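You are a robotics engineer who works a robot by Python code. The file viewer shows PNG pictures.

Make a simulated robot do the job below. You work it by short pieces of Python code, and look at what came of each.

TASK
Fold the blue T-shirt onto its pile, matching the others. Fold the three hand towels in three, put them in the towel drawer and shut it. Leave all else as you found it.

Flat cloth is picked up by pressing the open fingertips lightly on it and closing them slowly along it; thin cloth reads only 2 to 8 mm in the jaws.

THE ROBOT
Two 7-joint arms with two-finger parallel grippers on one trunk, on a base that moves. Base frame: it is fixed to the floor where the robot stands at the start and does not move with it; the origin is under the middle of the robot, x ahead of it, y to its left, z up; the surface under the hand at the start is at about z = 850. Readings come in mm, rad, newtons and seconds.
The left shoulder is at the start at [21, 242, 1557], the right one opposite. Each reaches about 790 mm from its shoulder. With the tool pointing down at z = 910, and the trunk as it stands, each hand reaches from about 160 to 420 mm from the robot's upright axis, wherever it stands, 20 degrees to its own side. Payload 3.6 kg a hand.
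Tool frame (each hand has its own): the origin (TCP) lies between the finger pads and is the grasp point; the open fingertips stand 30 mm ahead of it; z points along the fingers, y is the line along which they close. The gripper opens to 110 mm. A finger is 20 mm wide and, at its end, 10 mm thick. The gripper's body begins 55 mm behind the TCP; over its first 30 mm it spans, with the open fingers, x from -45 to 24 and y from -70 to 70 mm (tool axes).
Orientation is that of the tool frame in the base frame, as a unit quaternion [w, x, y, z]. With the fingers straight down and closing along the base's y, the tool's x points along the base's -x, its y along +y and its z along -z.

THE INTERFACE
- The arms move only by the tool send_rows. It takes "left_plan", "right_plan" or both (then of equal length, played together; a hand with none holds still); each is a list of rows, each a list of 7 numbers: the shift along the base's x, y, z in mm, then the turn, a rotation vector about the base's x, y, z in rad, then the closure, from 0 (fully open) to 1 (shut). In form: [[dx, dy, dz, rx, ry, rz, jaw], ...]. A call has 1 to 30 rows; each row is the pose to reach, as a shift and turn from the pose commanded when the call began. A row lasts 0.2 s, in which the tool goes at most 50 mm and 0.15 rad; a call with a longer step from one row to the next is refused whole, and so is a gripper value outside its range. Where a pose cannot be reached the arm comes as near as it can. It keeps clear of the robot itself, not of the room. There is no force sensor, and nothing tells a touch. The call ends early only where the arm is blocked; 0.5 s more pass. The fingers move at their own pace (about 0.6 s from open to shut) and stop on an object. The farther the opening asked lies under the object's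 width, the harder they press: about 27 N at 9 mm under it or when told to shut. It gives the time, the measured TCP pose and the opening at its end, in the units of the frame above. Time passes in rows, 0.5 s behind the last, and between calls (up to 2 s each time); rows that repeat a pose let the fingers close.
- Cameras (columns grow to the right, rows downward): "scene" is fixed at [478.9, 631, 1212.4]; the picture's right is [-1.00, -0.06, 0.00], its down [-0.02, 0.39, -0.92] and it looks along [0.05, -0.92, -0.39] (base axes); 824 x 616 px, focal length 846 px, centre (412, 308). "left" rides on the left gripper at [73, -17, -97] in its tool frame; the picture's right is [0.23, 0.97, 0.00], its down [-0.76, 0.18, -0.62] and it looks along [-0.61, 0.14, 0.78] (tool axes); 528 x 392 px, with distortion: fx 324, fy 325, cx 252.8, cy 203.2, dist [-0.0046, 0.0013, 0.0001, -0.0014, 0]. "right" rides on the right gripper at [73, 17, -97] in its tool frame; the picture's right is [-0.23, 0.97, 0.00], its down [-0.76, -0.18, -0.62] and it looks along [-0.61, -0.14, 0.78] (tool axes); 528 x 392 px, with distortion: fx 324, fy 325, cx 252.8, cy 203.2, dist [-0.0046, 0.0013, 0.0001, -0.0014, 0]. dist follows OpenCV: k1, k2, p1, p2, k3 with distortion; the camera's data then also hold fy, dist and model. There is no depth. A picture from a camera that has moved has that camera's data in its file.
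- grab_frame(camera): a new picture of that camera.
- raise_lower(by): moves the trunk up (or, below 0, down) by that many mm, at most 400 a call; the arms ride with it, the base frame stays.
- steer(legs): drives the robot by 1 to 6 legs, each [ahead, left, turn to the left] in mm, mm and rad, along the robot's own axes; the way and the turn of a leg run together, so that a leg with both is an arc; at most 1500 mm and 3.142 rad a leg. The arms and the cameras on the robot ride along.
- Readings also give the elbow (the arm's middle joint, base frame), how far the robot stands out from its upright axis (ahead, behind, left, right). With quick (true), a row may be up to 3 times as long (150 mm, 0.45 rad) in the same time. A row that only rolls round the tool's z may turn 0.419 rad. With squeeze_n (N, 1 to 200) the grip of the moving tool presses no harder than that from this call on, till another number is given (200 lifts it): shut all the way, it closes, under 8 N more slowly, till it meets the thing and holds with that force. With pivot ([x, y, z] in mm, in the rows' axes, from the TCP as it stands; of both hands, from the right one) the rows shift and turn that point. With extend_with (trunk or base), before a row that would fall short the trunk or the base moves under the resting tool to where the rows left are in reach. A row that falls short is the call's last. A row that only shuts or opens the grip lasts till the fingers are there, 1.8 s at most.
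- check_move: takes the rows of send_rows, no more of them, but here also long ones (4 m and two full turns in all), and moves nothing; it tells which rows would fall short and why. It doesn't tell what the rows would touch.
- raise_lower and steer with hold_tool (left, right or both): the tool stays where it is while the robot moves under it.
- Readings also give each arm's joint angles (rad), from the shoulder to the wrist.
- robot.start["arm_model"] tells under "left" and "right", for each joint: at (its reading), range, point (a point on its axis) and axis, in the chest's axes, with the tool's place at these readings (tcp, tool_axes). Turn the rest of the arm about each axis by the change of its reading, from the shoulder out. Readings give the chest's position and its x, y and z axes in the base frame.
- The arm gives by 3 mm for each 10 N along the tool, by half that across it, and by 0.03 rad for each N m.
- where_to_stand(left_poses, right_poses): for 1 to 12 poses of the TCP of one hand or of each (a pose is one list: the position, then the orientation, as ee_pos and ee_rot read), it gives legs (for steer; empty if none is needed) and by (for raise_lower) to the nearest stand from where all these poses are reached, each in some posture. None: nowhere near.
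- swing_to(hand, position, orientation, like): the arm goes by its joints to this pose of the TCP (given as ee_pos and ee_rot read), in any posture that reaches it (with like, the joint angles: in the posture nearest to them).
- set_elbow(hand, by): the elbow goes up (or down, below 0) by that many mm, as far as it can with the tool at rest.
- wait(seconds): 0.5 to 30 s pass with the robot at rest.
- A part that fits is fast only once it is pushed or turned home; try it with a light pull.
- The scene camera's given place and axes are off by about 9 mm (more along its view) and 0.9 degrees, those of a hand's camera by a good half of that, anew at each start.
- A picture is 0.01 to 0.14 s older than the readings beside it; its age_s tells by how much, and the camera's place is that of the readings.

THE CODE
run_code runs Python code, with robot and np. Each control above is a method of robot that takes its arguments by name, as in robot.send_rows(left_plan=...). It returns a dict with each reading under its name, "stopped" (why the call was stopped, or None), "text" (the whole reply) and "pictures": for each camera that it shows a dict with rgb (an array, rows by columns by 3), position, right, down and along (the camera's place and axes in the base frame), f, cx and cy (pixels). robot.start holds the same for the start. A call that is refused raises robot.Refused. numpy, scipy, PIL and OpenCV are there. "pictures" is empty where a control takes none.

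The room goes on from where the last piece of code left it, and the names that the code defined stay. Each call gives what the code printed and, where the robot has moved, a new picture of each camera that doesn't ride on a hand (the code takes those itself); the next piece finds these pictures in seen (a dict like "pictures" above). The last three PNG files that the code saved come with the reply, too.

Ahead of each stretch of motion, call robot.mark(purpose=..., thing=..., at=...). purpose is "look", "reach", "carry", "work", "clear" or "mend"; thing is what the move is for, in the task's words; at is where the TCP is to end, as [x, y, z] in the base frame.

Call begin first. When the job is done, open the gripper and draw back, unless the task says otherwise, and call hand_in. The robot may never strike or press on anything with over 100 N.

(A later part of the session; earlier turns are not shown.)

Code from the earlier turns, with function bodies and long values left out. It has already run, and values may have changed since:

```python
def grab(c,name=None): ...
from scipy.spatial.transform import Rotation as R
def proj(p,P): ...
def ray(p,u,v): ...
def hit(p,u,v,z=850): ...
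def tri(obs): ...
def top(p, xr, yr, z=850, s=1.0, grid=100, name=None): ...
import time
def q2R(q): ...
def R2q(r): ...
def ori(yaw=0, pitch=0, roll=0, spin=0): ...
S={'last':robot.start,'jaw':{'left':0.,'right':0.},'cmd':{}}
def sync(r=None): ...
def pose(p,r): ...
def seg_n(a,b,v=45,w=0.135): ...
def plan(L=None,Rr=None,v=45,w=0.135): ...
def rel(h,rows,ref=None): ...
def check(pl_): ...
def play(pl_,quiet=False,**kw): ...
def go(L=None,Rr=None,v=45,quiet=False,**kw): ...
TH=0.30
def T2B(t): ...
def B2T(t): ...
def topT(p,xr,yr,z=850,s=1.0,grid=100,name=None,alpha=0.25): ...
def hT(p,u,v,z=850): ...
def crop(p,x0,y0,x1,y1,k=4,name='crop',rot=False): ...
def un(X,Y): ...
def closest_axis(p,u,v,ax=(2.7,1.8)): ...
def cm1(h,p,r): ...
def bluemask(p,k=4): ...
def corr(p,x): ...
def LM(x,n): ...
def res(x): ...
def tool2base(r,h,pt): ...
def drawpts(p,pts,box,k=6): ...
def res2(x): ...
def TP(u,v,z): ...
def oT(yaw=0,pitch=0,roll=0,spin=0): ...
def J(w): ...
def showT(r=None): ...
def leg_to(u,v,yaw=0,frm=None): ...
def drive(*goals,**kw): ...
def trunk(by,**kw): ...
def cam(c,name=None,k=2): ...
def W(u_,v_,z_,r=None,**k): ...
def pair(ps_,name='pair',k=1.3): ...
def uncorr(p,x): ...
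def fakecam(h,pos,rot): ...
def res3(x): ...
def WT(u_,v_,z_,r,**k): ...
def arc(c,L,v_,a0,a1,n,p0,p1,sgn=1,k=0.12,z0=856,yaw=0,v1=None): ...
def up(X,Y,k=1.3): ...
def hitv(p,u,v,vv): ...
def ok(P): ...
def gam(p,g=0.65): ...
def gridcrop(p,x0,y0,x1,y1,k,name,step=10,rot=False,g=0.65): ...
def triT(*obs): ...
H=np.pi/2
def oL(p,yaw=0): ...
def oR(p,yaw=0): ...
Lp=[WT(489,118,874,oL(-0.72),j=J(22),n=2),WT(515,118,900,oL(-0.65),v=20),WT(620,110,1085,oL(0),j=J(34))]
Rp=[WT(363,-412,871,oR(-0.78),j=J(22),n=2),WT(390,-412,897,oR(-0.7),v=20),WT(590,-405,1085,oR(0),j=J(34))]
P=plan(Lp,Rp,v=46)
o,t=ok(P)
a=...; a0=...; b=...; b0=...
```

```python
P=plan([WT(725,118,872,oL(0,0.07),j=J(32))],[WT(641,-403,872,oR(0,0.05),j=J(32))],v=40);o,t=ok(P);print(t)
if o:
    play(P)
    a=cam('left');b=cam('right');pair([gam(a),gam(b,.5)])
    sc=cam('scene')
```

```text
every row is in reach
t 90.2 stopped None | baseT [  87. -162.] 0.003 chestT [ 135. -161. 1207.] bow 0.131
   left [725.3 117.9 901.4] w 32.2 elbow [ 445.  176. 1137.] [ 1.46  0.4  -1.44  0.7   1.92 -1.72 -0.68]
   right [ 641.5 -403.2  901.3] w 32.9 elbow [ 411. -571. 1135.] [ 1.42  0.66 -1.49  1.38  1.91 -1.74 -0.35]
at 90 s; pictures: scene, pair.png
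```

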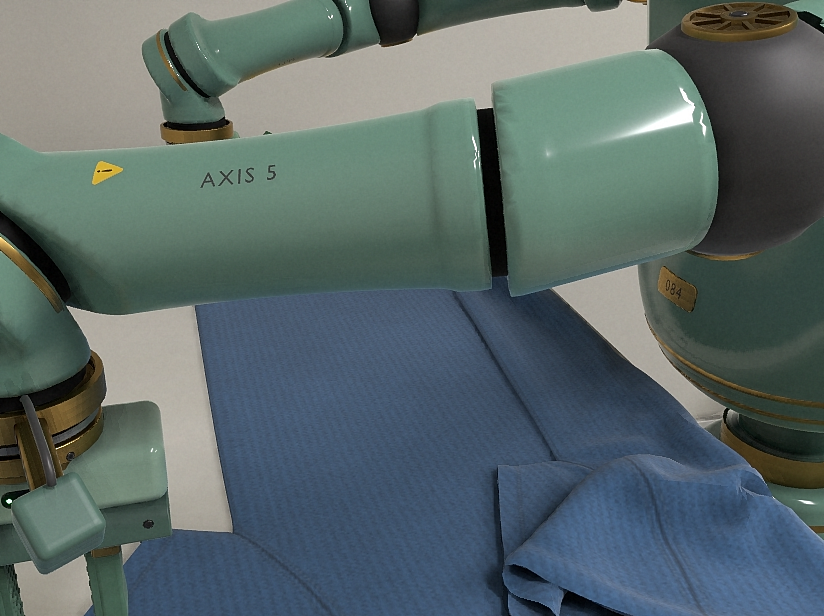

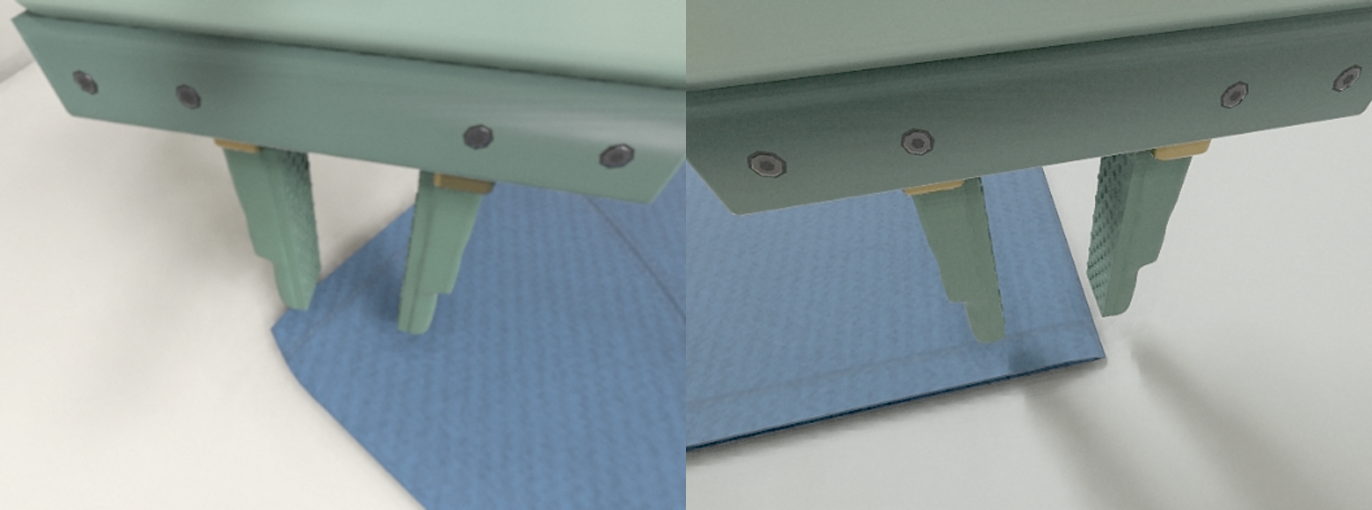

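```python
tp=hT(a,*up(271,328),853);hm=hT(b,*up(1105,356),853);print(tp,hm)
ul,vl=tp[0]-26,tp[1]-11;ur,vr=hm[0]-20,hm[1]+14
print(ul,vl,ur,vr)
P=plan([WT(ul,vl,848,oL(0,0.07),v=12),WT(ul-10,vl,848,oL(0,0.07),j=1,n=7),dict(n=1),WT(ul-14,vl,868,oL(0.05,0.07),v=12)],[WT(ur,vr,847,oR(0,0.05),v=13),WT(ur-10,vr,847,oR(0,0.05),j=1,n=7),dict(n=1),WT(ur-14,vr,868,oR(0.05,0.05),v=12)]);o,t=ok(P);print(t)
if o:
    play(P)
    a=cam('left');b=cam('right');pair([gam(a),gam(b,.5)])
```

```text
[754.4 129.6 853. ] [ 659.9 -415.5  853. ]
728.4 118.6 639.9 -401.5
every row is in reach
t 93.3 stopped None | baseT [  87. -162.] 0.003 chestT [ 136. -161. 1207.] bow 0.131
   left [713.7 118.5 896.4] w 2.0 elbow [ 432.  205. 1132.] [ 1.44  0.5  -1.44  0.92  1.86 -1.67 -0.58]
   right [ 625.1 -401.9  897. ] w 4.3 elbow [ 398. -588. 1131.] [ 1.4   0.72 -1.49  1.52  1.83 -1.69 -0.3 ]
at 93 s; pictures: scene, pair.png
```

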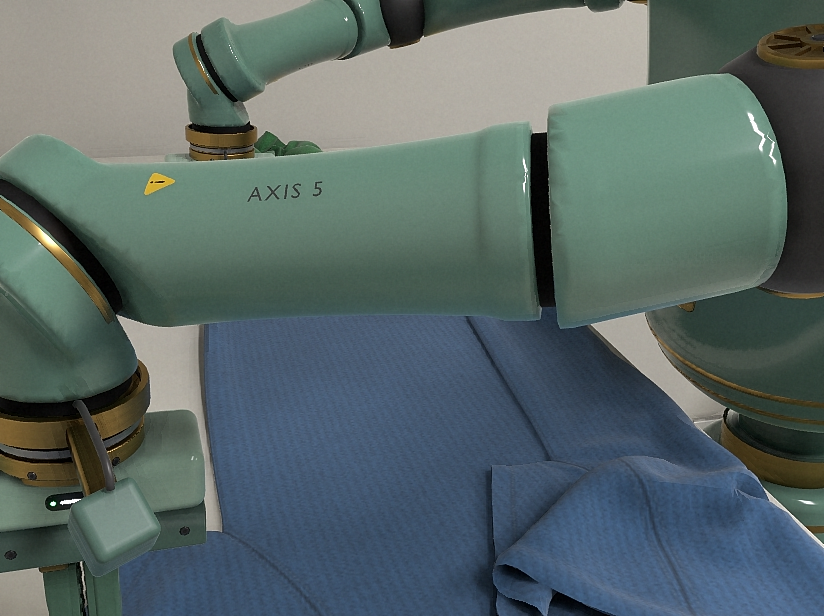

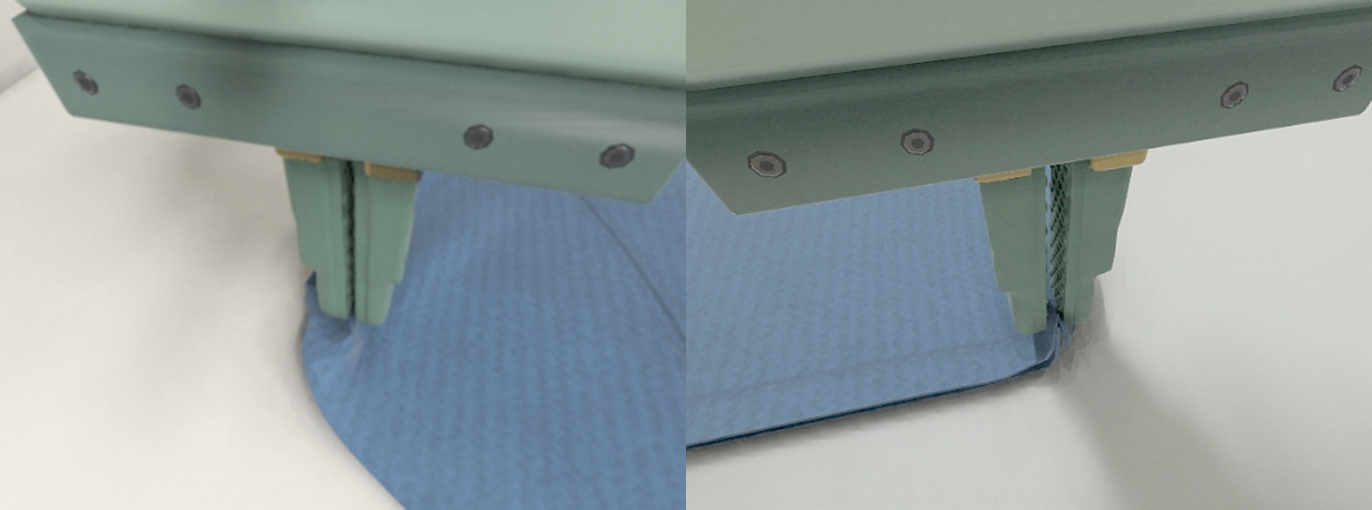

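```python
Lq=[WT(694,116,920,oL(0.1,0.07)),WT(650,114,987,oL(0.2,0.07)),WT(583,111,1028,oL(0.3,0.07)),WT(519,108,1035,oL(0.4,0.07))]
Rq=[WT(616,-403,886,oR(0.12,0.05)),WT(599,-404,910,oR(0.25,0.05)),WT(573,-405,926,oR(0.35,0.05)),WT(547,-406,928,oR(0.45,0.05))]
P=plan(Lq,Rq,v=42);o,t=ok(P);print(t)
if o:
    robot.mark(purpose='work',thing='blue T-shirt: fold the far side in',at=TP(330,100,905).tolist())
    play(P)
    drive((-50,-160,0),hold_tool='both')
    Lq=[WT(460,105,1022,oL(0.5,0.07)),WT(408,102,985,oL(0.6,0.07)),WT(372,100,935,oL(0.7,0.07)),WT(358,100,905,oL(0.72,0.07))]
    Rq=[WT(525,-407,923,oR(0.55,0.05)),WT(505,-408,908,oR(0.65,0.05)),WT(492,-409,888,oR(0.75,0.05)),WT(487,-409,876,oR(0.78,0.05))]
    P=plan(Lq,Rq,v=38);o,t=ok(P);print(t)
    if o: play(P)
    a=cam('left');b=cam('right');pair([gam(a),gam(b,.5)])
    sc=cam('scene');topT(gam(sc),(200,800),(-600,300),z=858,s=1.2,name='ts');
```

```text
every row is in reach
t 95.5 stopped None | baseT [  87. -162.] 0.003 chestT [ 135. -161. 1207.] bow 0.131
   left [ 507.8  107.1 1062. ] w 2.0 elbow [ 300.  357. 1212.] [ 1.73  1.18 -1.47  2.36  1.87 -1.84  0.27]
   right [ 535.  -406.5  954. ] w 4.1 elbow [ 318. -665. 1149.] [ 1.36  1.09 -1.47  2.27  1.38 -1.6   0.1 ]
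t 99.0 stopped None | baseT [ -46. -161.] 0.0 chestT [  -1. -160. 1208.] bow 0.13
   left [ 508.4  106.5 1061.4] w 2.0 elbow [ 234.  309. 1206.] [ 1.69  0.9  -1.45  1.8   1.8  -1.74 -0.06]
   right [ 535.6 -407.1  953.6] w 4.1 elbow [ 244. -608. 1140.] [ 1.4   0.81 -1.4   1.68  1.45 -1.48 -0.27]
left hand would fall short: row 6, 7 (row 6: joint 4 at its end (1 is at the shoulder); short by 18.0 mm and 0.035 rad; the last pose is in reach with the trunk moved by 50.0 mm; with extend_with the robot looks for a place from which the rows are in reach)
at 99 s; pictures: scene, pair.png, ts.png
```

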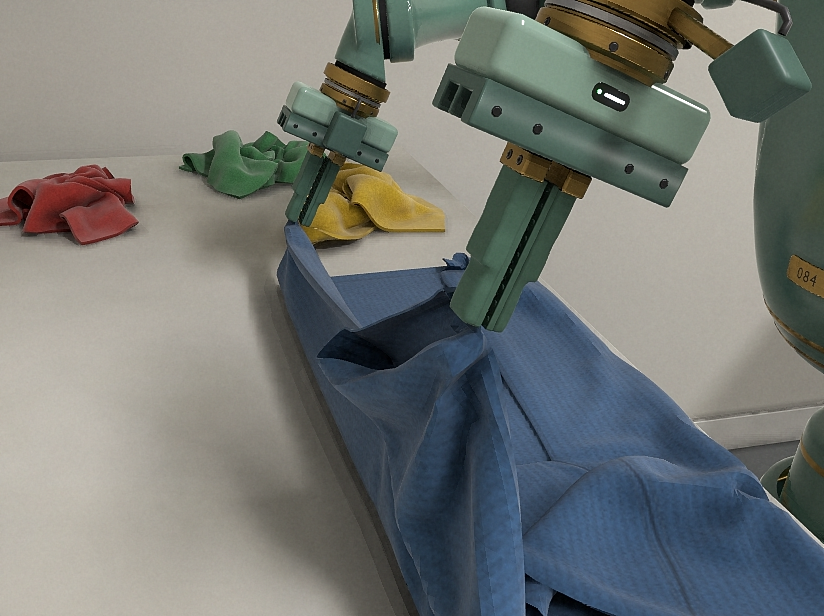

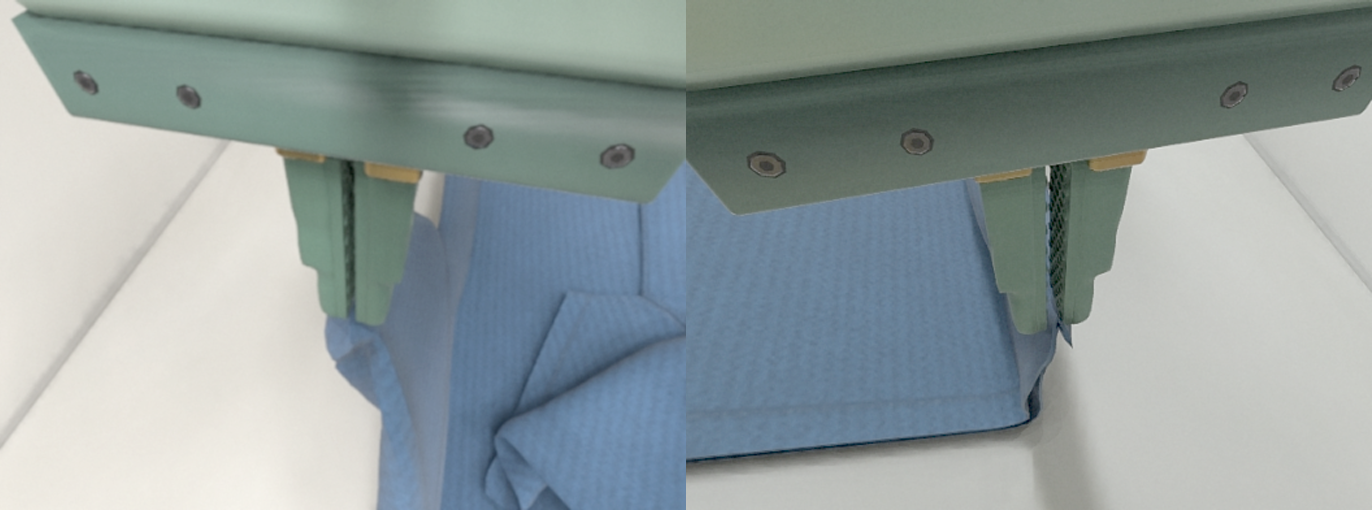

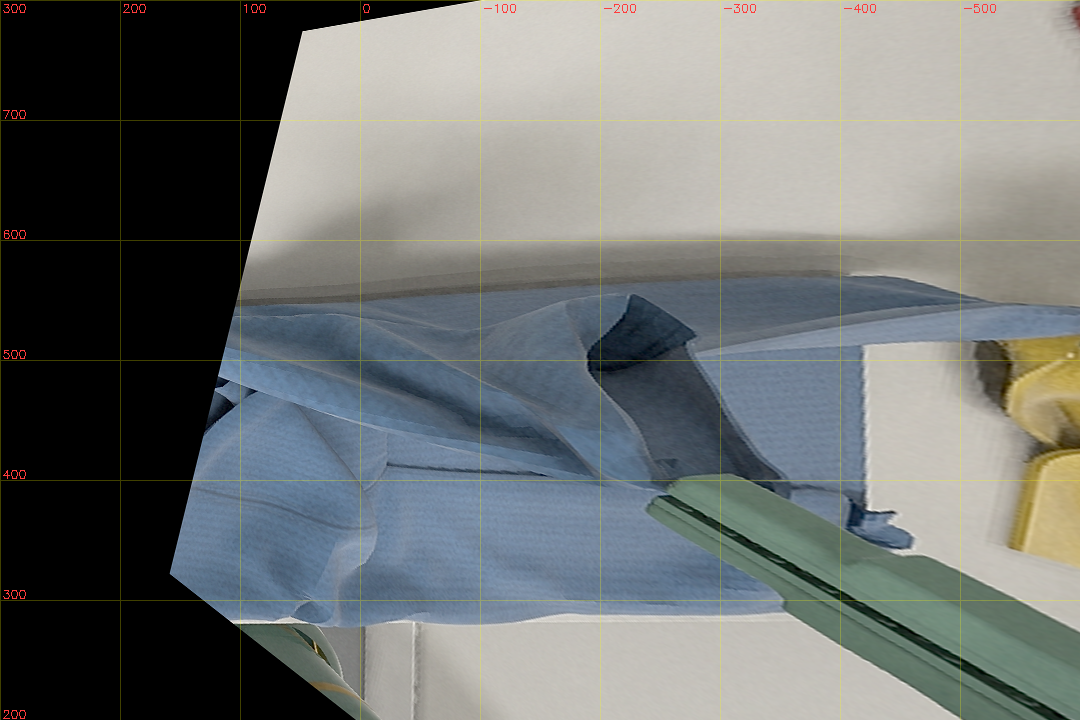

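```python
for pe in (0.6,0.5,0.4):
    Lq=[WT(460,107,1022,oL(0.42,0.07)),WT(408,106,985,oL(min(pe,.45),0.07)),WT(372,105,935,oL(pe,0.07)),WT(356,105,902,oL(pe,0.07))]
    P=plan(Lq,Rq,v=38);o,t=ok(P);print(pe,t[:100])
    if o: break
if o: play(P)
a=cam('left');b=cam('right');pair([gam(a),gam(b,.5)])
sc=cam('scene');topT(gam(sc),(200,800),(-600,300),z=858,s=1.2,name='ts');
```

```text
0.6 every row is in reach
t 102.0 stopped None | baseT [ -46. -161.] 0.0 chestT [  -1. -160. 1208.] bow 0.13
   left [338.4 103.6 926.8] w 2.0 elbow [ 140.  364. 1145.] [ 1.26  1.22 -1.65  2.5   0.94 -1.6   0.43]
   right [ 465.5 -409.4  897.7] w 4.1 elbow [ 175. -651. 1099.] [ 1.08  1.01 -1.43  2.06  0.69 -1.24  0.07]
at 102 s; pictures: scene, pair.png, ts.png
```

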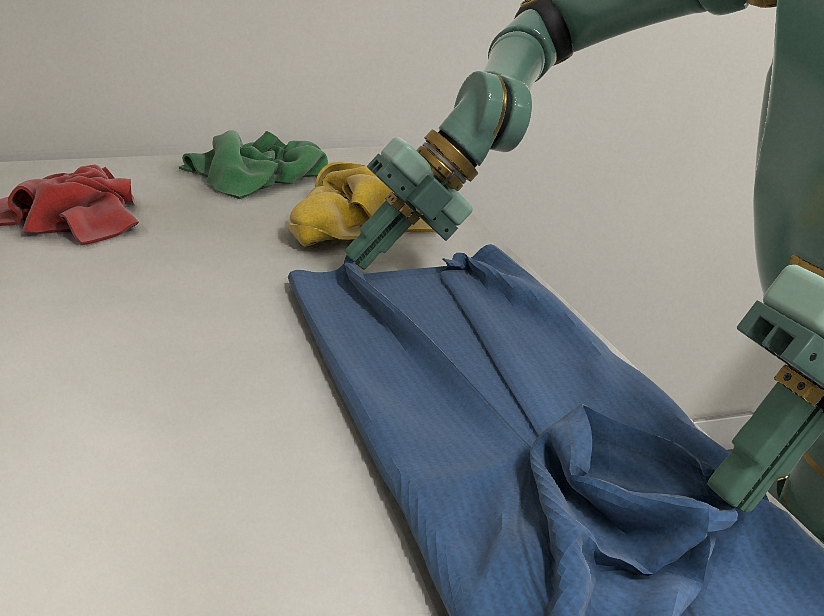

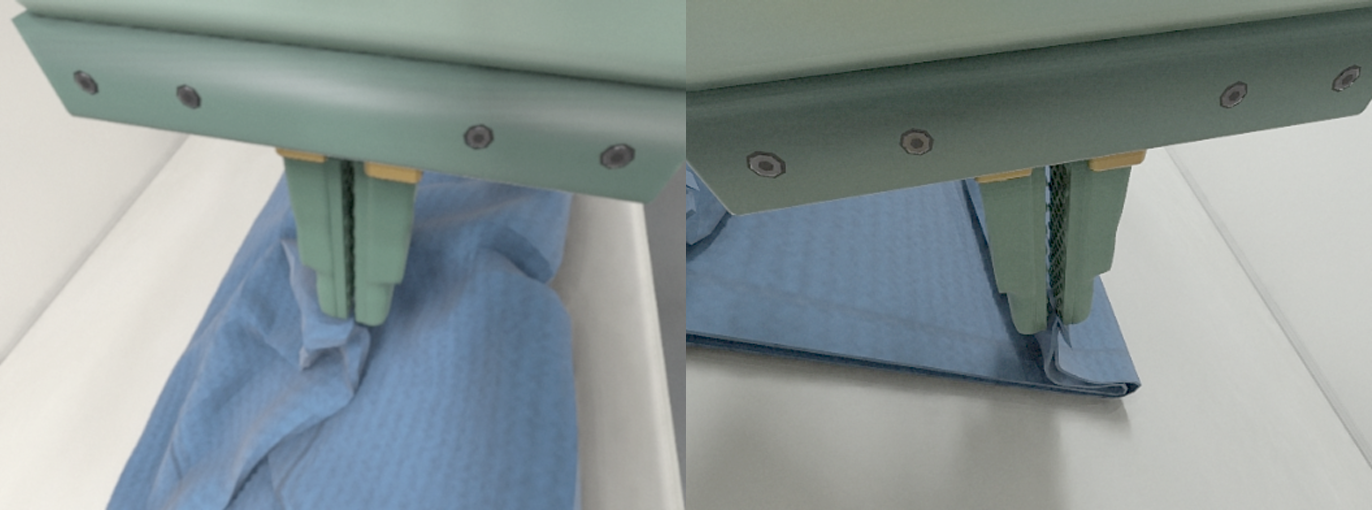

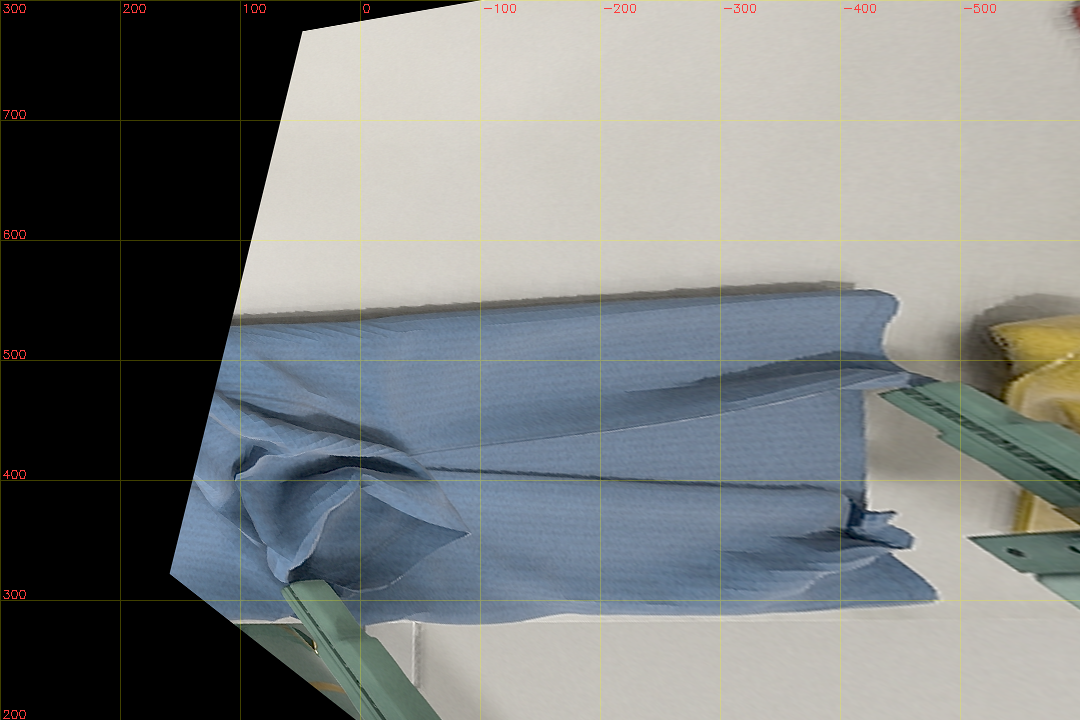

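```python
gridcrop(sc,420,380,824,616,3,'crop',step=20);gridcrop(a,60,0,460,260,2.8,'crop2',rot=True,step=20);
print([hT(a,*up(*uv),860)[:2].round().tolist() for uv in [(106,508),(160,390),(230,270),(577,500),(570,320)]])
```

```text
[[515.0, 197.0], [527.0, 133.0], [524.0, 40.0], [288.0, 148.0], [290.0, 92.0]]
at 102 s; pictures: crop.png, crop2.png
```

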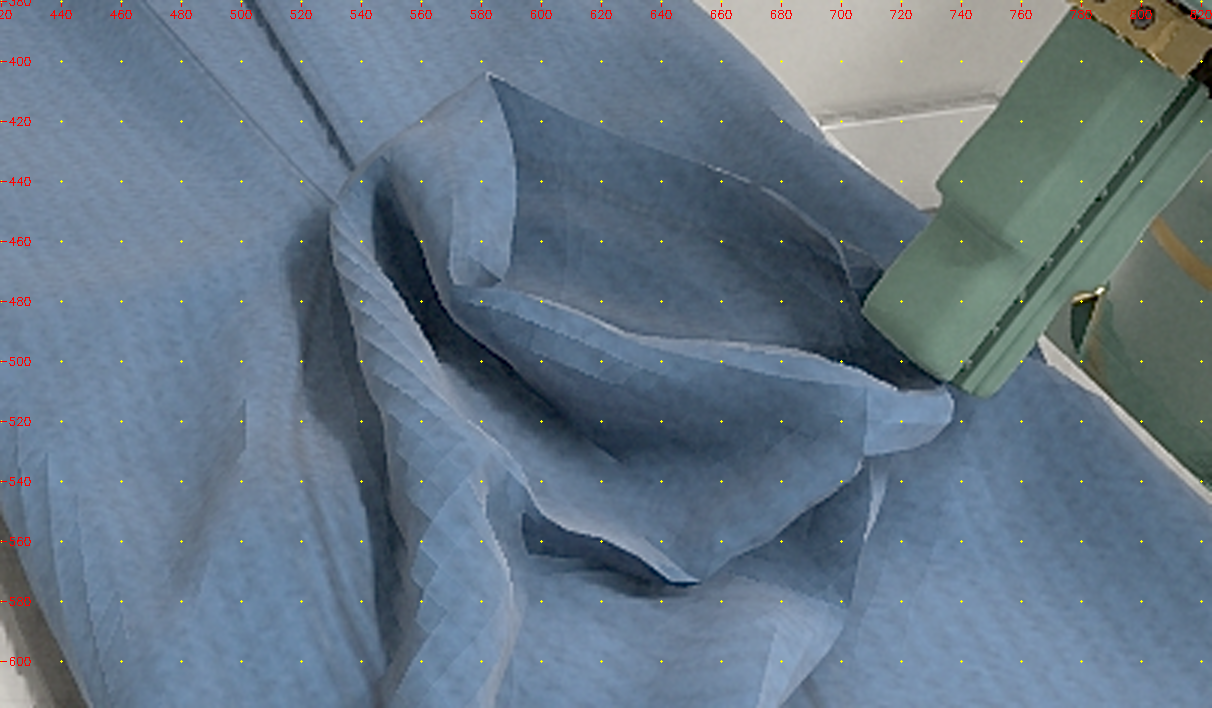

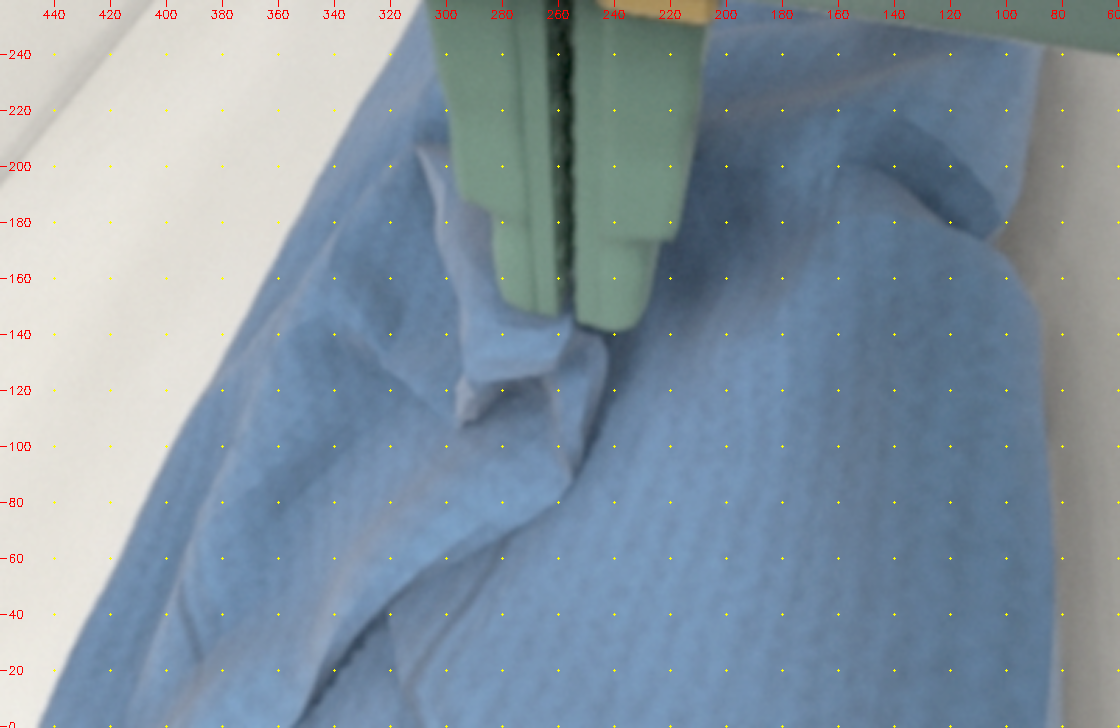

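```python
for pe in (0.5,0.4,0.3):
    P=plan([WT(328,112,886,oL(pe,0.07),v=12)],[WT(476,-410,868,oR(0.78,0.05))]);o,t=ok(P);print(pe,t[:100])
    if o: break
if o: play(P)
a=cam('left');b=cam('right');pair([gam(a),gam(b,.5)])
sc=cam('scene');topT(gam(sc),(200,800),(-600,300),z=858,s=1.2,name='ts');
print([hT(a,*up(*uv),860)[:2].round().tolist() for uv in [(106,508)]])
```

```text
0.5 every row is in reach
t 104.3 stopped None | baseT [ -46. -161.] 0.0 chestT [  -1. -160. 1208.] bow 0.13
   left [314.5 111.4 911.7] w 2.0 elbow [ 127.  370. 1148.] [ 1.23  1.26 -1.66  2.51  0.99 -1.56  0.39]
   right [ 453.7 -411.   890.4] w 4.1 elbow [ 167. -654. 1096.] [ 1.05  1.03 -1.43  2.09  0.65 -1.24  0.09]
[[436.0, 200.0]]
at 104 s; pictures: scene, pair.png, ts.png
```

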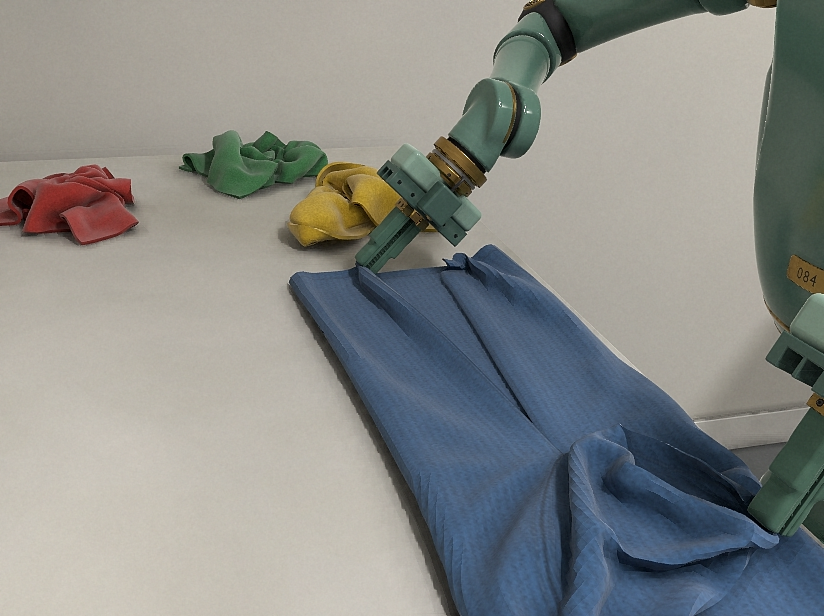

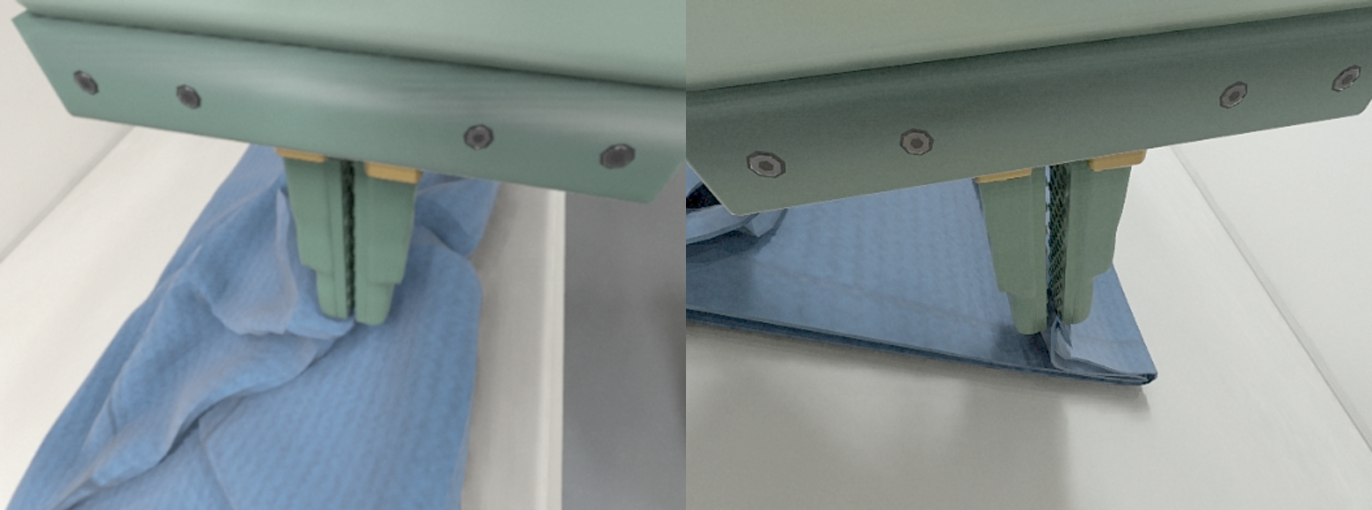

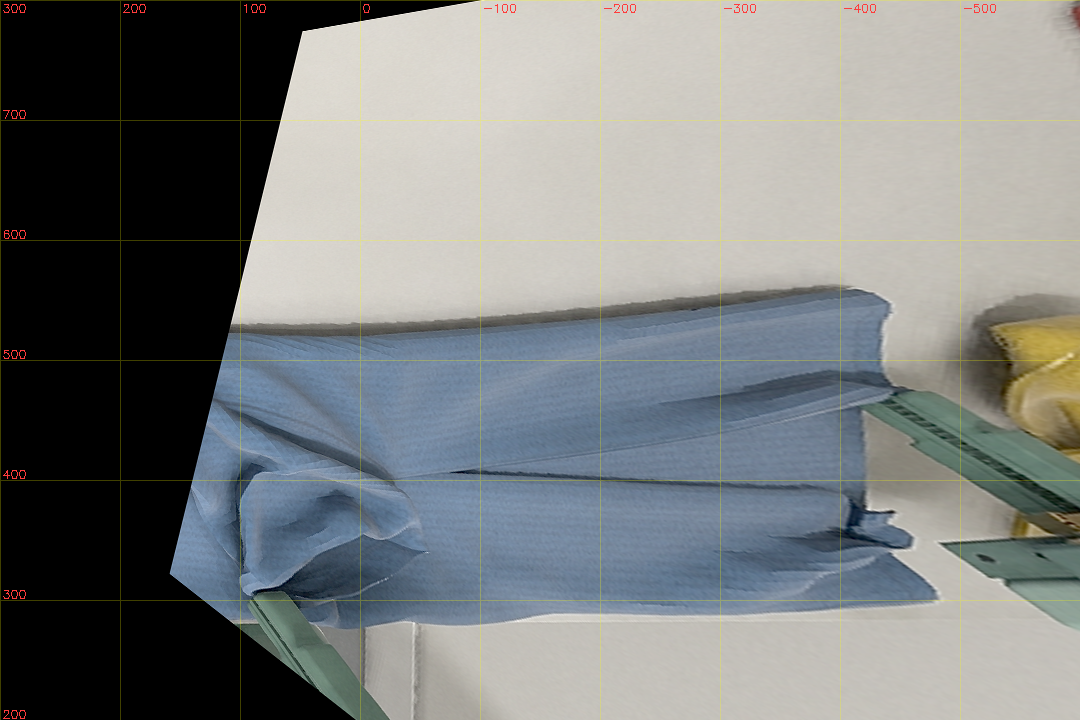

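```python
Lp=[WT(327,112,888,oL(0.5,0.07),j=J(24),n=2),WT(322,114,915,oL(0.35,0.07),v=20),WT(400,260,1080,oT(0.0,0.0,0,-H+0.1),j=J(60))]
Rp=[WT(474,-410,871,oR(0.78,0.05),j=J(24),n=2),WT(455,-410,897,oR(0.7,0.05),v=20),WT(450,-380,1080,oR(0),j=J(60))]
P=plan(Lp,Rp,v=46);o,t=ok(P);print(t)
if o:
    robot.mark(purpose='clear',thing='blue T-shirt: far flap',at=P['left'][-1][0].tolist())
    play(P)
    a=cam('left');b=cam('right');pair([gam(a),gam(b,.5)])
    sc=cam('scene');topT(gam(a),(200,700),(-200,400),z=860,s=1.6,name='tl',grid=50);
```

```text
left hand would fall short: row 2 (row 2: joint 4 at its end (1 is at the shoulder); short by 4.0 mm and 0.0 rad; another posture of the arm reaches the last pose; with extend_with the robot looks for a place from which the rows are in reach)
at 104 s; pictures: scene
```

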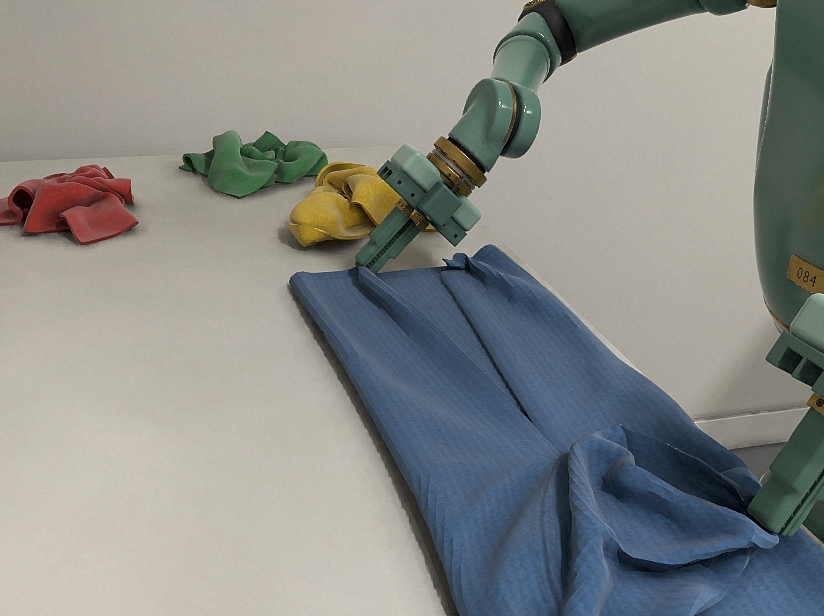

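```python
Lp=[WT(327,112,888,oL(0.44,0.07),j=J(24),n=2),WT(324,114,915,oL(0.25,0.07),v=20),WT(400,240,1080,oT(0.0,0.0,0,-H+0.1),j=J(60))]
P=plan(Lp,Rp,v=46);o,t=ok(P);print(t)
if o:
    robot.mark(purpose='clear',thing='blue T-shirt: far flap',at=P['left'][-1][0].tolist())
    play(P)
    a=cam('left');b=cam('right');pair([gam(a),gam(b,.5)])
    sc=cam('scene');topT(gam(a),(200,700),(-200,400),z=860,s=1.6,name='tl',grid=50);
```

```text
every row is in reach
t 107.3 stopped None | baseT [ -46. -161.] 0.0 chestT [  -1. -160. 1208.] bow 0.129
   left [ 399.6  240.2 1110. ] w 59.9 elbow [ 147.  366. 1232.] [ 1.88  1.23 -1.49  1.78  2.5  -2.26 -0.09]
   right [ 449.6 -379.3 1110.4] w 60.1 elbow [ 262. -594. 1246.] [ 1.85  0.75 -1.48  1.69  2.46 -2.17  0.14]
at 107 s; pictures: scene, pair.png, tl.png
```

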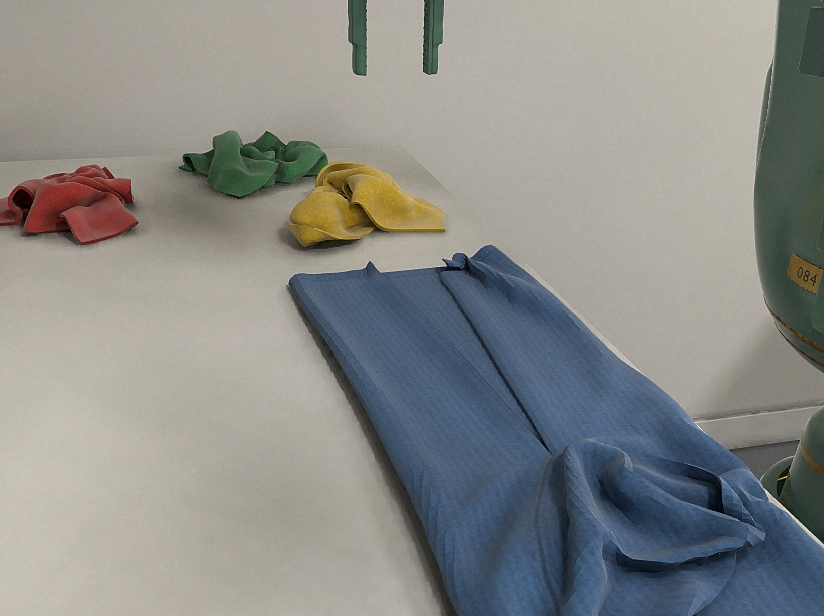

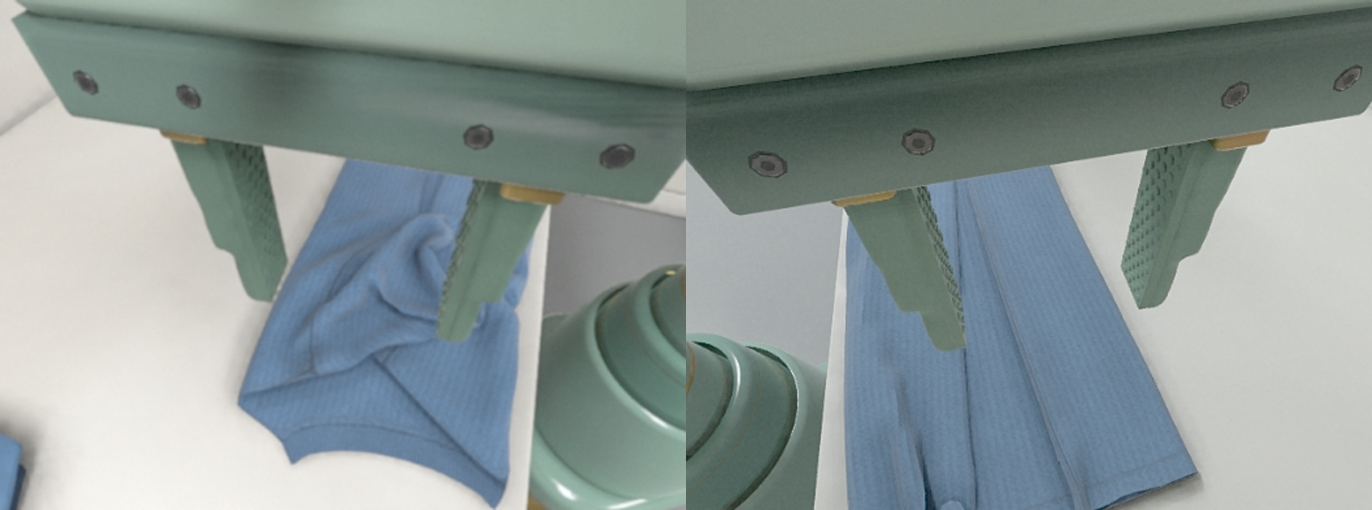

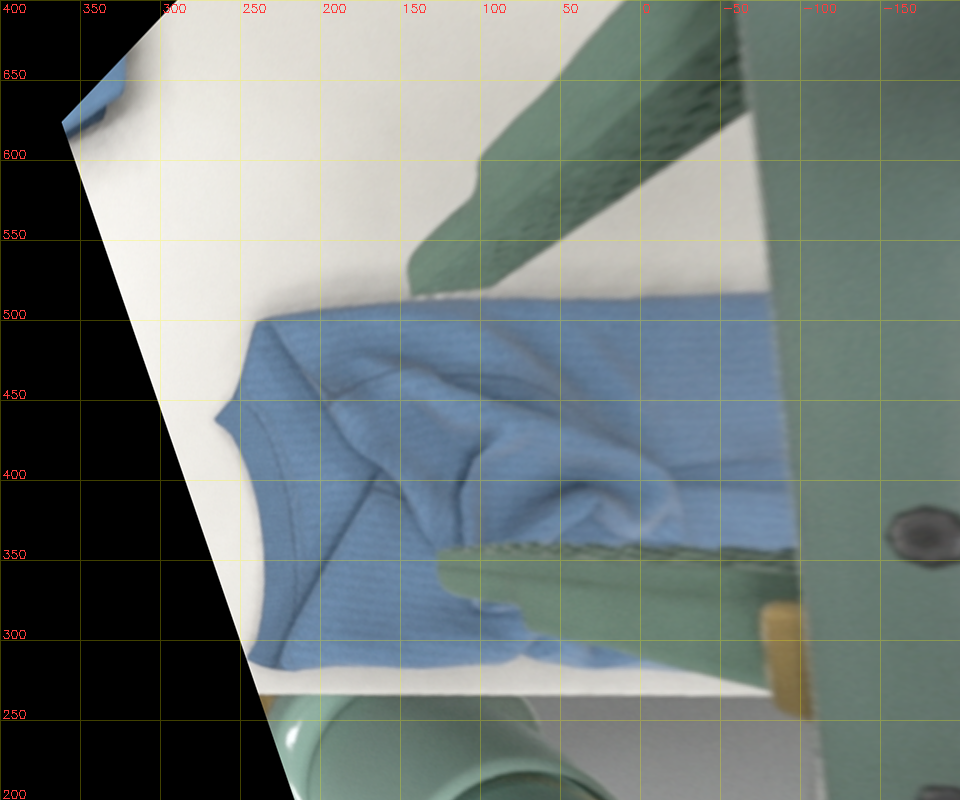

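```python
AM=robot.start['arm_model']
def rotm(ax,th):
    K=np.array([[0,-ax[2],ax[1]],[ax[2],0,-ax[0]],[-ax[1],ax[0],0]]);return np.eye(3)+np.sin(th)*K+(1-np.cos(th))*K@K
ARM={h:dict(q0=np.array(m['at']),pt=np.array(m['point']),ax=np.array(m['axis'])/np.linalg.norm(m['axis'],axis=1)[:,None],tcp=np.array(m['tcp']),Rt=np.array(m['tool_axes']).T,lo=np.array(m['range'])[:,0],hi=np.array(m['range'])[:,1]) for h,m in AM.items()}
def fk(h,q):
    m=ARM[h];Rm=np.eye(3);t=np.zeros(3);pts=[];axs=[]
    for i in range(7):
        pts.append(Rm@m['pt'][i]+t);axs.append(Rm@m['ax'][i])
        Ri=rotm(m['ax'][i],q[i]-m['q0'][i]);t=t+Rm@(m['pt'][i]-Ri@m['pt'][i]);Rm=Rm@Ri
    return Rm@m['tcp']+t,Rm@m['Rt'],np.array(pts),np.array(axs)
def chest(u,v,yaw,by):
    bow=np.interp(-by,[0,100,250,350,450,600],[0.002,0.01,0.062,0.13,0.22,0.4])
    Rc=R.from_rotvec([0,0,TH+yaw])*R.from_rotvec([0,bow,0])
    return TP(u,v,1557+by)+R.from_rotvec([0,0,TH+yaw]).apply([378*np.sin(bow),0,0]),Rc.as_matrix()
def ik(h,p,r,C,q,it=60,mg=0.03):
    m=ARM[h];pc=C[1].T@(p-C[0]);Rc=C[1].T@r.as_matrix();q=np.array(q,float)
    for _ in range(it):
        x_,Rx,pts,axs=fk(h,q);e=np.r_[(pc-x_)/300,R.from_matrix(Rc@Rx.T).as_rotvec()]
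        if np.linalg.norm(e)<2e-3: break
        Jm=np.vstack([np.cross(axs,x_-pts).T/300,axs.T])
        dq=Jm.T@np.linalg.solve(Jm@Jm.T+1e-3*np.eye(6),e)
        act=((q+dq<m['lo']+mg)&(dq<0))|((q+dq>m['hi']-mg)&(dq>0))
        if act.any():
            Jm[:,act]=0;dq=Jm.T@np.linalg.solve(Jm@Jm.T+1e-3*np.eye(6),e)
        q=np.clip(q+dq*min(1,0.3/max(1e-9,np.abs(dq).max())),m['lo']+mg,m['hi']-mg)
    return q,np.linalg.norm(e[:3])*300+np.linalg.norm(e[3:])*200,(C[1]@pts.T).T+C[0]
def segd(a0,a1,b0,b1):
    t=np.linspace(0,1,12)[:,None];A=a0+t*(a1-a0);B=b0+t*(b1-b0);return np.linalg.norm(A[:,None]-B[None],axis=2).min()
def sim(stand,L=None,Rr=None,q=None,verbose=True):
    C=chest(*stand);q=dict(q or {h:S['last'][h+'_joint angles'] for h in('left','right')});worst=0
    for i in range(max(len(L or []),len(Rr or []))):
        s='';pp={}
        for h,x_ in(('left',L),('right',Rr)):
            if not x_: continue
            w=x_[min(i,len(x_)-1)];q[h],e,pts=ik(h,w['p'],w['r'],C,q[h]);pp[h]=[pts[1],pts[3],pts[5],w['p']];worst=max(worst,e)
            s+=' %s e%3.0f q%s el%s'%(h[0],e,np.round(q[h],1),B2T(pts[3]).round())
        if len(pp)==2: s+=' gap %.0f'%min(segd(pp['left'][i_],pp['left'][i_+1],pp['right'][j_],pp['right'][j_+1]) for i_ in(1,2) for j_ in(1,2))
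        if verbose: print(i,s)
    return q,worst
# orientation with jaws along v; tilt>0: fingers point to +v
def oN(t,yaw=0): return oL(t,H+yaw)
def oF(t,yaw=0): return oR(t,H+yaw)
print(oN(0).apply([1,0,0]),oF(0).apply([1,0,0]),oN(.5).apply([0,0,1]))
A1=[WT(305,225,850,oN(0)),WT(315,90,1020,oN(0.3)),WT(330,-85,1150,oN(0.6))];A2=[WT(478,222,850,oF(0)),WT(490,90,1020,oF(0.3)),WT(505,-85,1150,oF(0.6))]
B1=[A1[-1],WT(345,-260,1030,oN(0.75)),WT(360,-385,880,oN(0.85)),WT(360,-385,850,oN(0))];B2=[A2[-1],WT(520,-260,1030,oF(0.75)),WT(535,-385,880,oF(0.85)),WT(535,-385,850,oF(0))]
for yw in (0.5,0.8):
    print(yw);q,_=sim((0,-20,yw,-350),A1,A2);q,_=sim((0,-480,yw,-350),B1,B2,q)
```

```text
[-0.955 -0.296  0.   ] [0.955 0.296 0.   ] [-0.142  0.458 -0.878]
0.5
0  l e  0 q[ 1.6  0.4 -1.9  2.   1.8 -1.6  1.5] el[ 150.  455. 1153.] r e  0 q[ 1.3  0.1 -1.3  1.1  1.7 -1.9 -1. ] el[ 428.  -63. 1078.] gap 171
1  l e  0 q[ 2.1 -0.2 -1.8  1.8  2.4 -1.9  2. ] el[ 232.  291. 1308.] r e  0 q[ 1.4  0.7 -1.   1.9  2.1 -2.  -0.9] el[ 477. -247. 1133.] gap 175
2  l e238 q[ 2.3 -0.2 -1.5  1.8  2.4 -1.9  2. ] el[ 169.  256. 1421.] r e  0 q[ 1.2  1.4 -0.6  2.1  2.5 -1.8 -1.4] el[ 383. -434. 1196.] gap 175
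0  l e  0 q[ 2.3  0.4 -1.9  1.9  2.5 -2.4  1.6] el[ 112.  -21. 1361.] r e  0 q[ 1.7 -0.1 -1.1  0.8  1.9 -1.6 -1.3] el[ 423. -468. 1231.] gap 168
1  l e  1 q[ 2.1 -0.2 -2.   1.7  2.5 -2.2  2. ] el[ 229. -180. 1324.] r e  0 q[ 1.3  0.6 -1.   1.8  1.7 -1.4 -1.3] el[ 471. -681. 1103.] gap 173
2  l e118 q[ 1.3 -0.2 -1.7  1.5  2.4 -2.8  2.7] el[ 233. -180. 1095.] r e  0 q[ 0.7  0.9 -0.9  1.8  1.7 -0.9 -1.9] el[ 403. -807. 1048.] gap 175
3  l e  0 q[ 0.7 -0.2 -1.   1.6  1.7 -2.8  1.9] el[ 141. -231.  961.] r e  0 q[ 1.2  0.6 -1.3  1.5  1.8 -1.9 -1.1] el[ 465. -666. 1085.] gap 170
0.8
0  l e  0 q[ 1.5  0.1 -1.8  1.6  1.9 -1.6  1.3] el[  97.  411. 1149.] r e  0 q[ 1.2  0.6 -1.3  1.6  1.8 -1.9 -0.8] el[ 500.  -66. 1081.] gap 173
1  l e137 q[ 1.8 -0.1 -1.5  1.8  2.1 -2.1  1.9] el[ 126.  359. 1296.] r e  0 q[ 1.3  1.3 -1.   2.2  2.1 -1.8 -0.8] el[ 509. -258. 1171.] gap 175
2  l e324 q[ 2.8 -0.1 -1.5  2.2  2.1 -1.3  1.8] el[  25.  255. 1473.] r e  0 q[ 1.4  2.1 -0.9  2.2  2.7 -1.5 -1.7] el[ 328. -428. 1263.] gap 175
0  l e  0 q[ 2.4 -0.  -2.1  1.5  2.4 -1.8  1.1] el[  66. -116. 1405.] r e  0 q[ 1.6  0.4 -1.   1.4  1.9 -1.8 -0.9] el[ 505. -466. 1198.] gap 175
1  l e 32 q[ 1.8 -0.3 -1.7  1.6  2.5 -2.8  2.3] el[ 165. -148. 1229.] r e  0 q[ 1.   1.1 -0.8  2.1  1.7 -1.3 -1.1] el[ 509. -691. 1121.] gap 175
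2  l e156 q[ 1.  -0.3 -1.7  1.5  1.6 -2.8  2.1] el[ 125. -188. 1033.] r e  0 q[ 0.4  1.5 -0.8  2.   1.8 -0.3 -2.1] el[ 464. -793. 1166.] gap 175
3  l e 29 q[ 1.4 -0.3 -1.7  1.3  1.8 -1.7  1.5] el[ 138. -181. 1057.] r e  0 q[ 0.9  1.  -1.   1.9  1.8 -1.9 -1. ] el[ 500. -672. 1083.] gap 175
at 107 s; pictures: none, as the robot has not moved
```

```python
def halfpath(te=0.8,ta=0.35):
    L=[];Rr=[]
    for ang,t in [(0,0),(25,ta*.3),(50,ta*.6),(70,ta*.8),(90,ta),(115,ta+(te-ta)*.3),(140,ta+(te-ta)*.7),(160,te),(177,te)]:
        a_=np.radians(ang);rad=305*(1-0.07*abs(np.sin(2*a_))-0.05*np.sin(a_));f_=(1-np.cos(a_))/2
        v_=-82+rad*np.cos(a_);z_=852+rad*np.sin(a_)+8*f_
        L.append(WT(305+55*f_,v_,z_,oN(t)));Rr.append(WT(478+57*f_,v_,z_,oF(t)))
    return L,Rr
HL,HR=halfpath()
import itertools
t0=time.time()
resA=[]
for by,yw,u_,v_ in itertools.product((-350,-270),(0.3,0.6),(-20,),(-150,-70,10)):
    q=None;k=0
    for i in range(6):
        q,e=sim((u_,v_,yw,by),[HL[i]],[HR[i]],q,False)
        if e>3: break
        k=i+1
    print('A',by,yw,u_,v_,k)
for by,yw,u_,v_ in itertools.product((-350,-270),(0.3,0.6,0.9),(-20,50),(-520,-600,-680)):
    q={'left':[2.1,0.4,-1.9,1.9,2.3,-2.,1.6],'right':[1.5,0.2,-1.1,1.2,1.9,-1.6,-1.2]};s=''
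    for i in range(3,9):
        q,e=sim((u_,v_,yw,by),[HL[i]],[HR[i]],q,False);s+='.' if e>3 else str(i)
    q,e=sim((u_,v_,yw,by),[WT(360,-390,850,oN(0))],[WT(535,-390,850,oF(0))],q,False);s+='.' if e>3 else 'P'
    print('B',by,yw,u_,v_,s)
print(time.time()-t0)
```

```text
A -350 0.3 -20 -150 0
A -350 0.3 -20 -70 0
A -350 0.3 -20 10 4
A -350 0.6 -20 -150 0
A -350 0.6 -20 -70 4
A -350 0.6 -20 10 3
A -270 0.3 -20 -150 0
A -270 0.3 -20 -70 0
A -270 0.3 -20 10 0
A -270 0.6 -20 -150 0
A -270 0.6 -20 -70 1
A -270 0.6 -20 10 3
B -350 0.3 -20 -520 ..5678P
B -350 0.3 -20 -600 ...678.
B -350 0.3 -20 -680 ....78.
B -350 0.3 50 -520 ..5678P
B -350 0.3 50 -600 ...678P
B -350 0.3 50 -680 ...678.
B -350 0.6 -20 -520 ..56..P
B -350 0.6 -20 -600 ..5678P
B -350 0.6 -20 -680 ...678P
B -350 0.6 50 -520 .......
B -350 0.6 50 -600 ..5678P
B -350 0.6 50 -680 ......P
B -350 0.9 -20 -520 .45....
B -350 0.9 -20 -600 .......
B -350 0.9 -20 -680 ..56..P
B -350 0.9 50 -520 .......
B -350 0.9 50 -600 .4.....
B -350 0.9 50 -680 ..5678P
B -270 0.3 -20 -520 ...678P
B -270 0.3 -20 -600 ...678.
B -270 0.3 -20 -680 .......
B -270 0.3 50 -520 ..5678P
B -270 0.3 50 -600 ...678P
B -270 0.3 50 -680 ...678.
B -270 0.6 -20 -520 ..56..P
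B -270 0.6 -20 -600 ..5678P
B -270 0.6 -20 -680 ...678.
B -270 0.6 50 -520 .......
B -270 0.6 50 -600 ..5678P
B -270 0.6 50 -680 ...678P
B -270 0.9 -20 -520 .45....
B -270 0.9 -20 -600 ..5....
B -270 0.9 -20 -680 ..56..P
B -270 0.9 50 -520 .456..P
B -270 0.9 50 -600 .......
B -270 0.9 50 -680 ..5678P
3.2829132080078125
at 107 s; pictures: none, as the robot has not moved
```

```python
def half2(te,vs=150,ve=-295,z=1050):
    A=[(305,478,225,850,0),(308,481,205,940,0.1),(315,488,vs,z,0.25)]
    B=[(345,518,ve,z,0.25),(353,527,-350,965,te*0.7),(360,535,-385,880,te)]
    f=lambda X:([WT(a_,v_,z_,oN(t)) for a_,b_,v_,z_,t in X],[WT(b_,v_,z_,oF(t)) for a_,b_,v_,z_,t in X])
    return f(A),f(B)
for yw,u_,v_ in itertools.product((0.3,0.45,0.6),(0,40),(-140,-100,-60,-20)):
    (AL,AR),_=half2(0.8);q,e=sim((u_,v_,yw,-350),AL,AR,None,False)
    s=[]
    for te in (0.6,0.7,0.8,0.9):
        _,(BL,BR)=half2(te);q2,e2=sim((u_+30,v_-445,yw,-350),BL,BR,q,False);s.append(round(e2))
    print(yw,u_,v_,round(e),s,'elbow',round(q['right'][3],2))
```

```text
0.3 0 -140 528 [0, 1, 0, 0] elbow 0.85
0.3 0 -100 305 [0, 0, 0, 0] elbow 1.11
0.3 0 -60 152 [0, 0, 1, 1] elbow 1.32
0.3 0 -20 0 [0, 0, 109, 111] elbow 1.48
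0.3 40 -140 510 [0, 0, 1, 0] elbow 1.06
0.3 40 -100 268 [0, 0, 0, 1] elbow 1.29
0.3 40 -60 65 [0, 0, 1, 0] elbow 1.47
0.3 40 -20 0 [0, 0, 28, 52] elbow 1.63
0.45 0 -140 279 [0, 0, 0, 0] elbow 1.15
0.45 0 -100 63 [0, 0, 0, 0] elbow 1.36
0.45 0 -60 1 [0, 0, 115, 117] elbow 1.53
0.45 0 -20 0 [44, 49, 54, 127] elbow 1.67
0.45 40 -140 155 [0, 0, 0, 0] elbow 1.31
0.45 40 -100 0 [0, 0, 1, 1] elbow 1.5
0.45 40 -60 0 [0, 0, 52, 57] elbow 1.66
0.45 40 -20 1 [0, 42, 48, 119] elbow 1.81
0.6 0 -140 19 [0, 0, 0, 123] elbow 1.4
0.6 0 -100 0 [0, 0, 114, 116] elbow 1.57
0.6 0 -60 0 [44, 48, 69, 85] elbow 1.72
0.6 0 -20 1 [52, 124, 106, 212] elbow 1.85
0.6 40 -140 0 [0, 0, 0, 0] elbow 1.52
0.6 40 -100 0 [0, 0, 53, 123] elbow 1.69
0.6 40 -60 0 [1, 45, 49, 131] elbow 1.84
0.6 40 -20 0 [39, 119, 138, 237] elbow 1.97
at 107 s; pictures: none, as the robot has not moved
```

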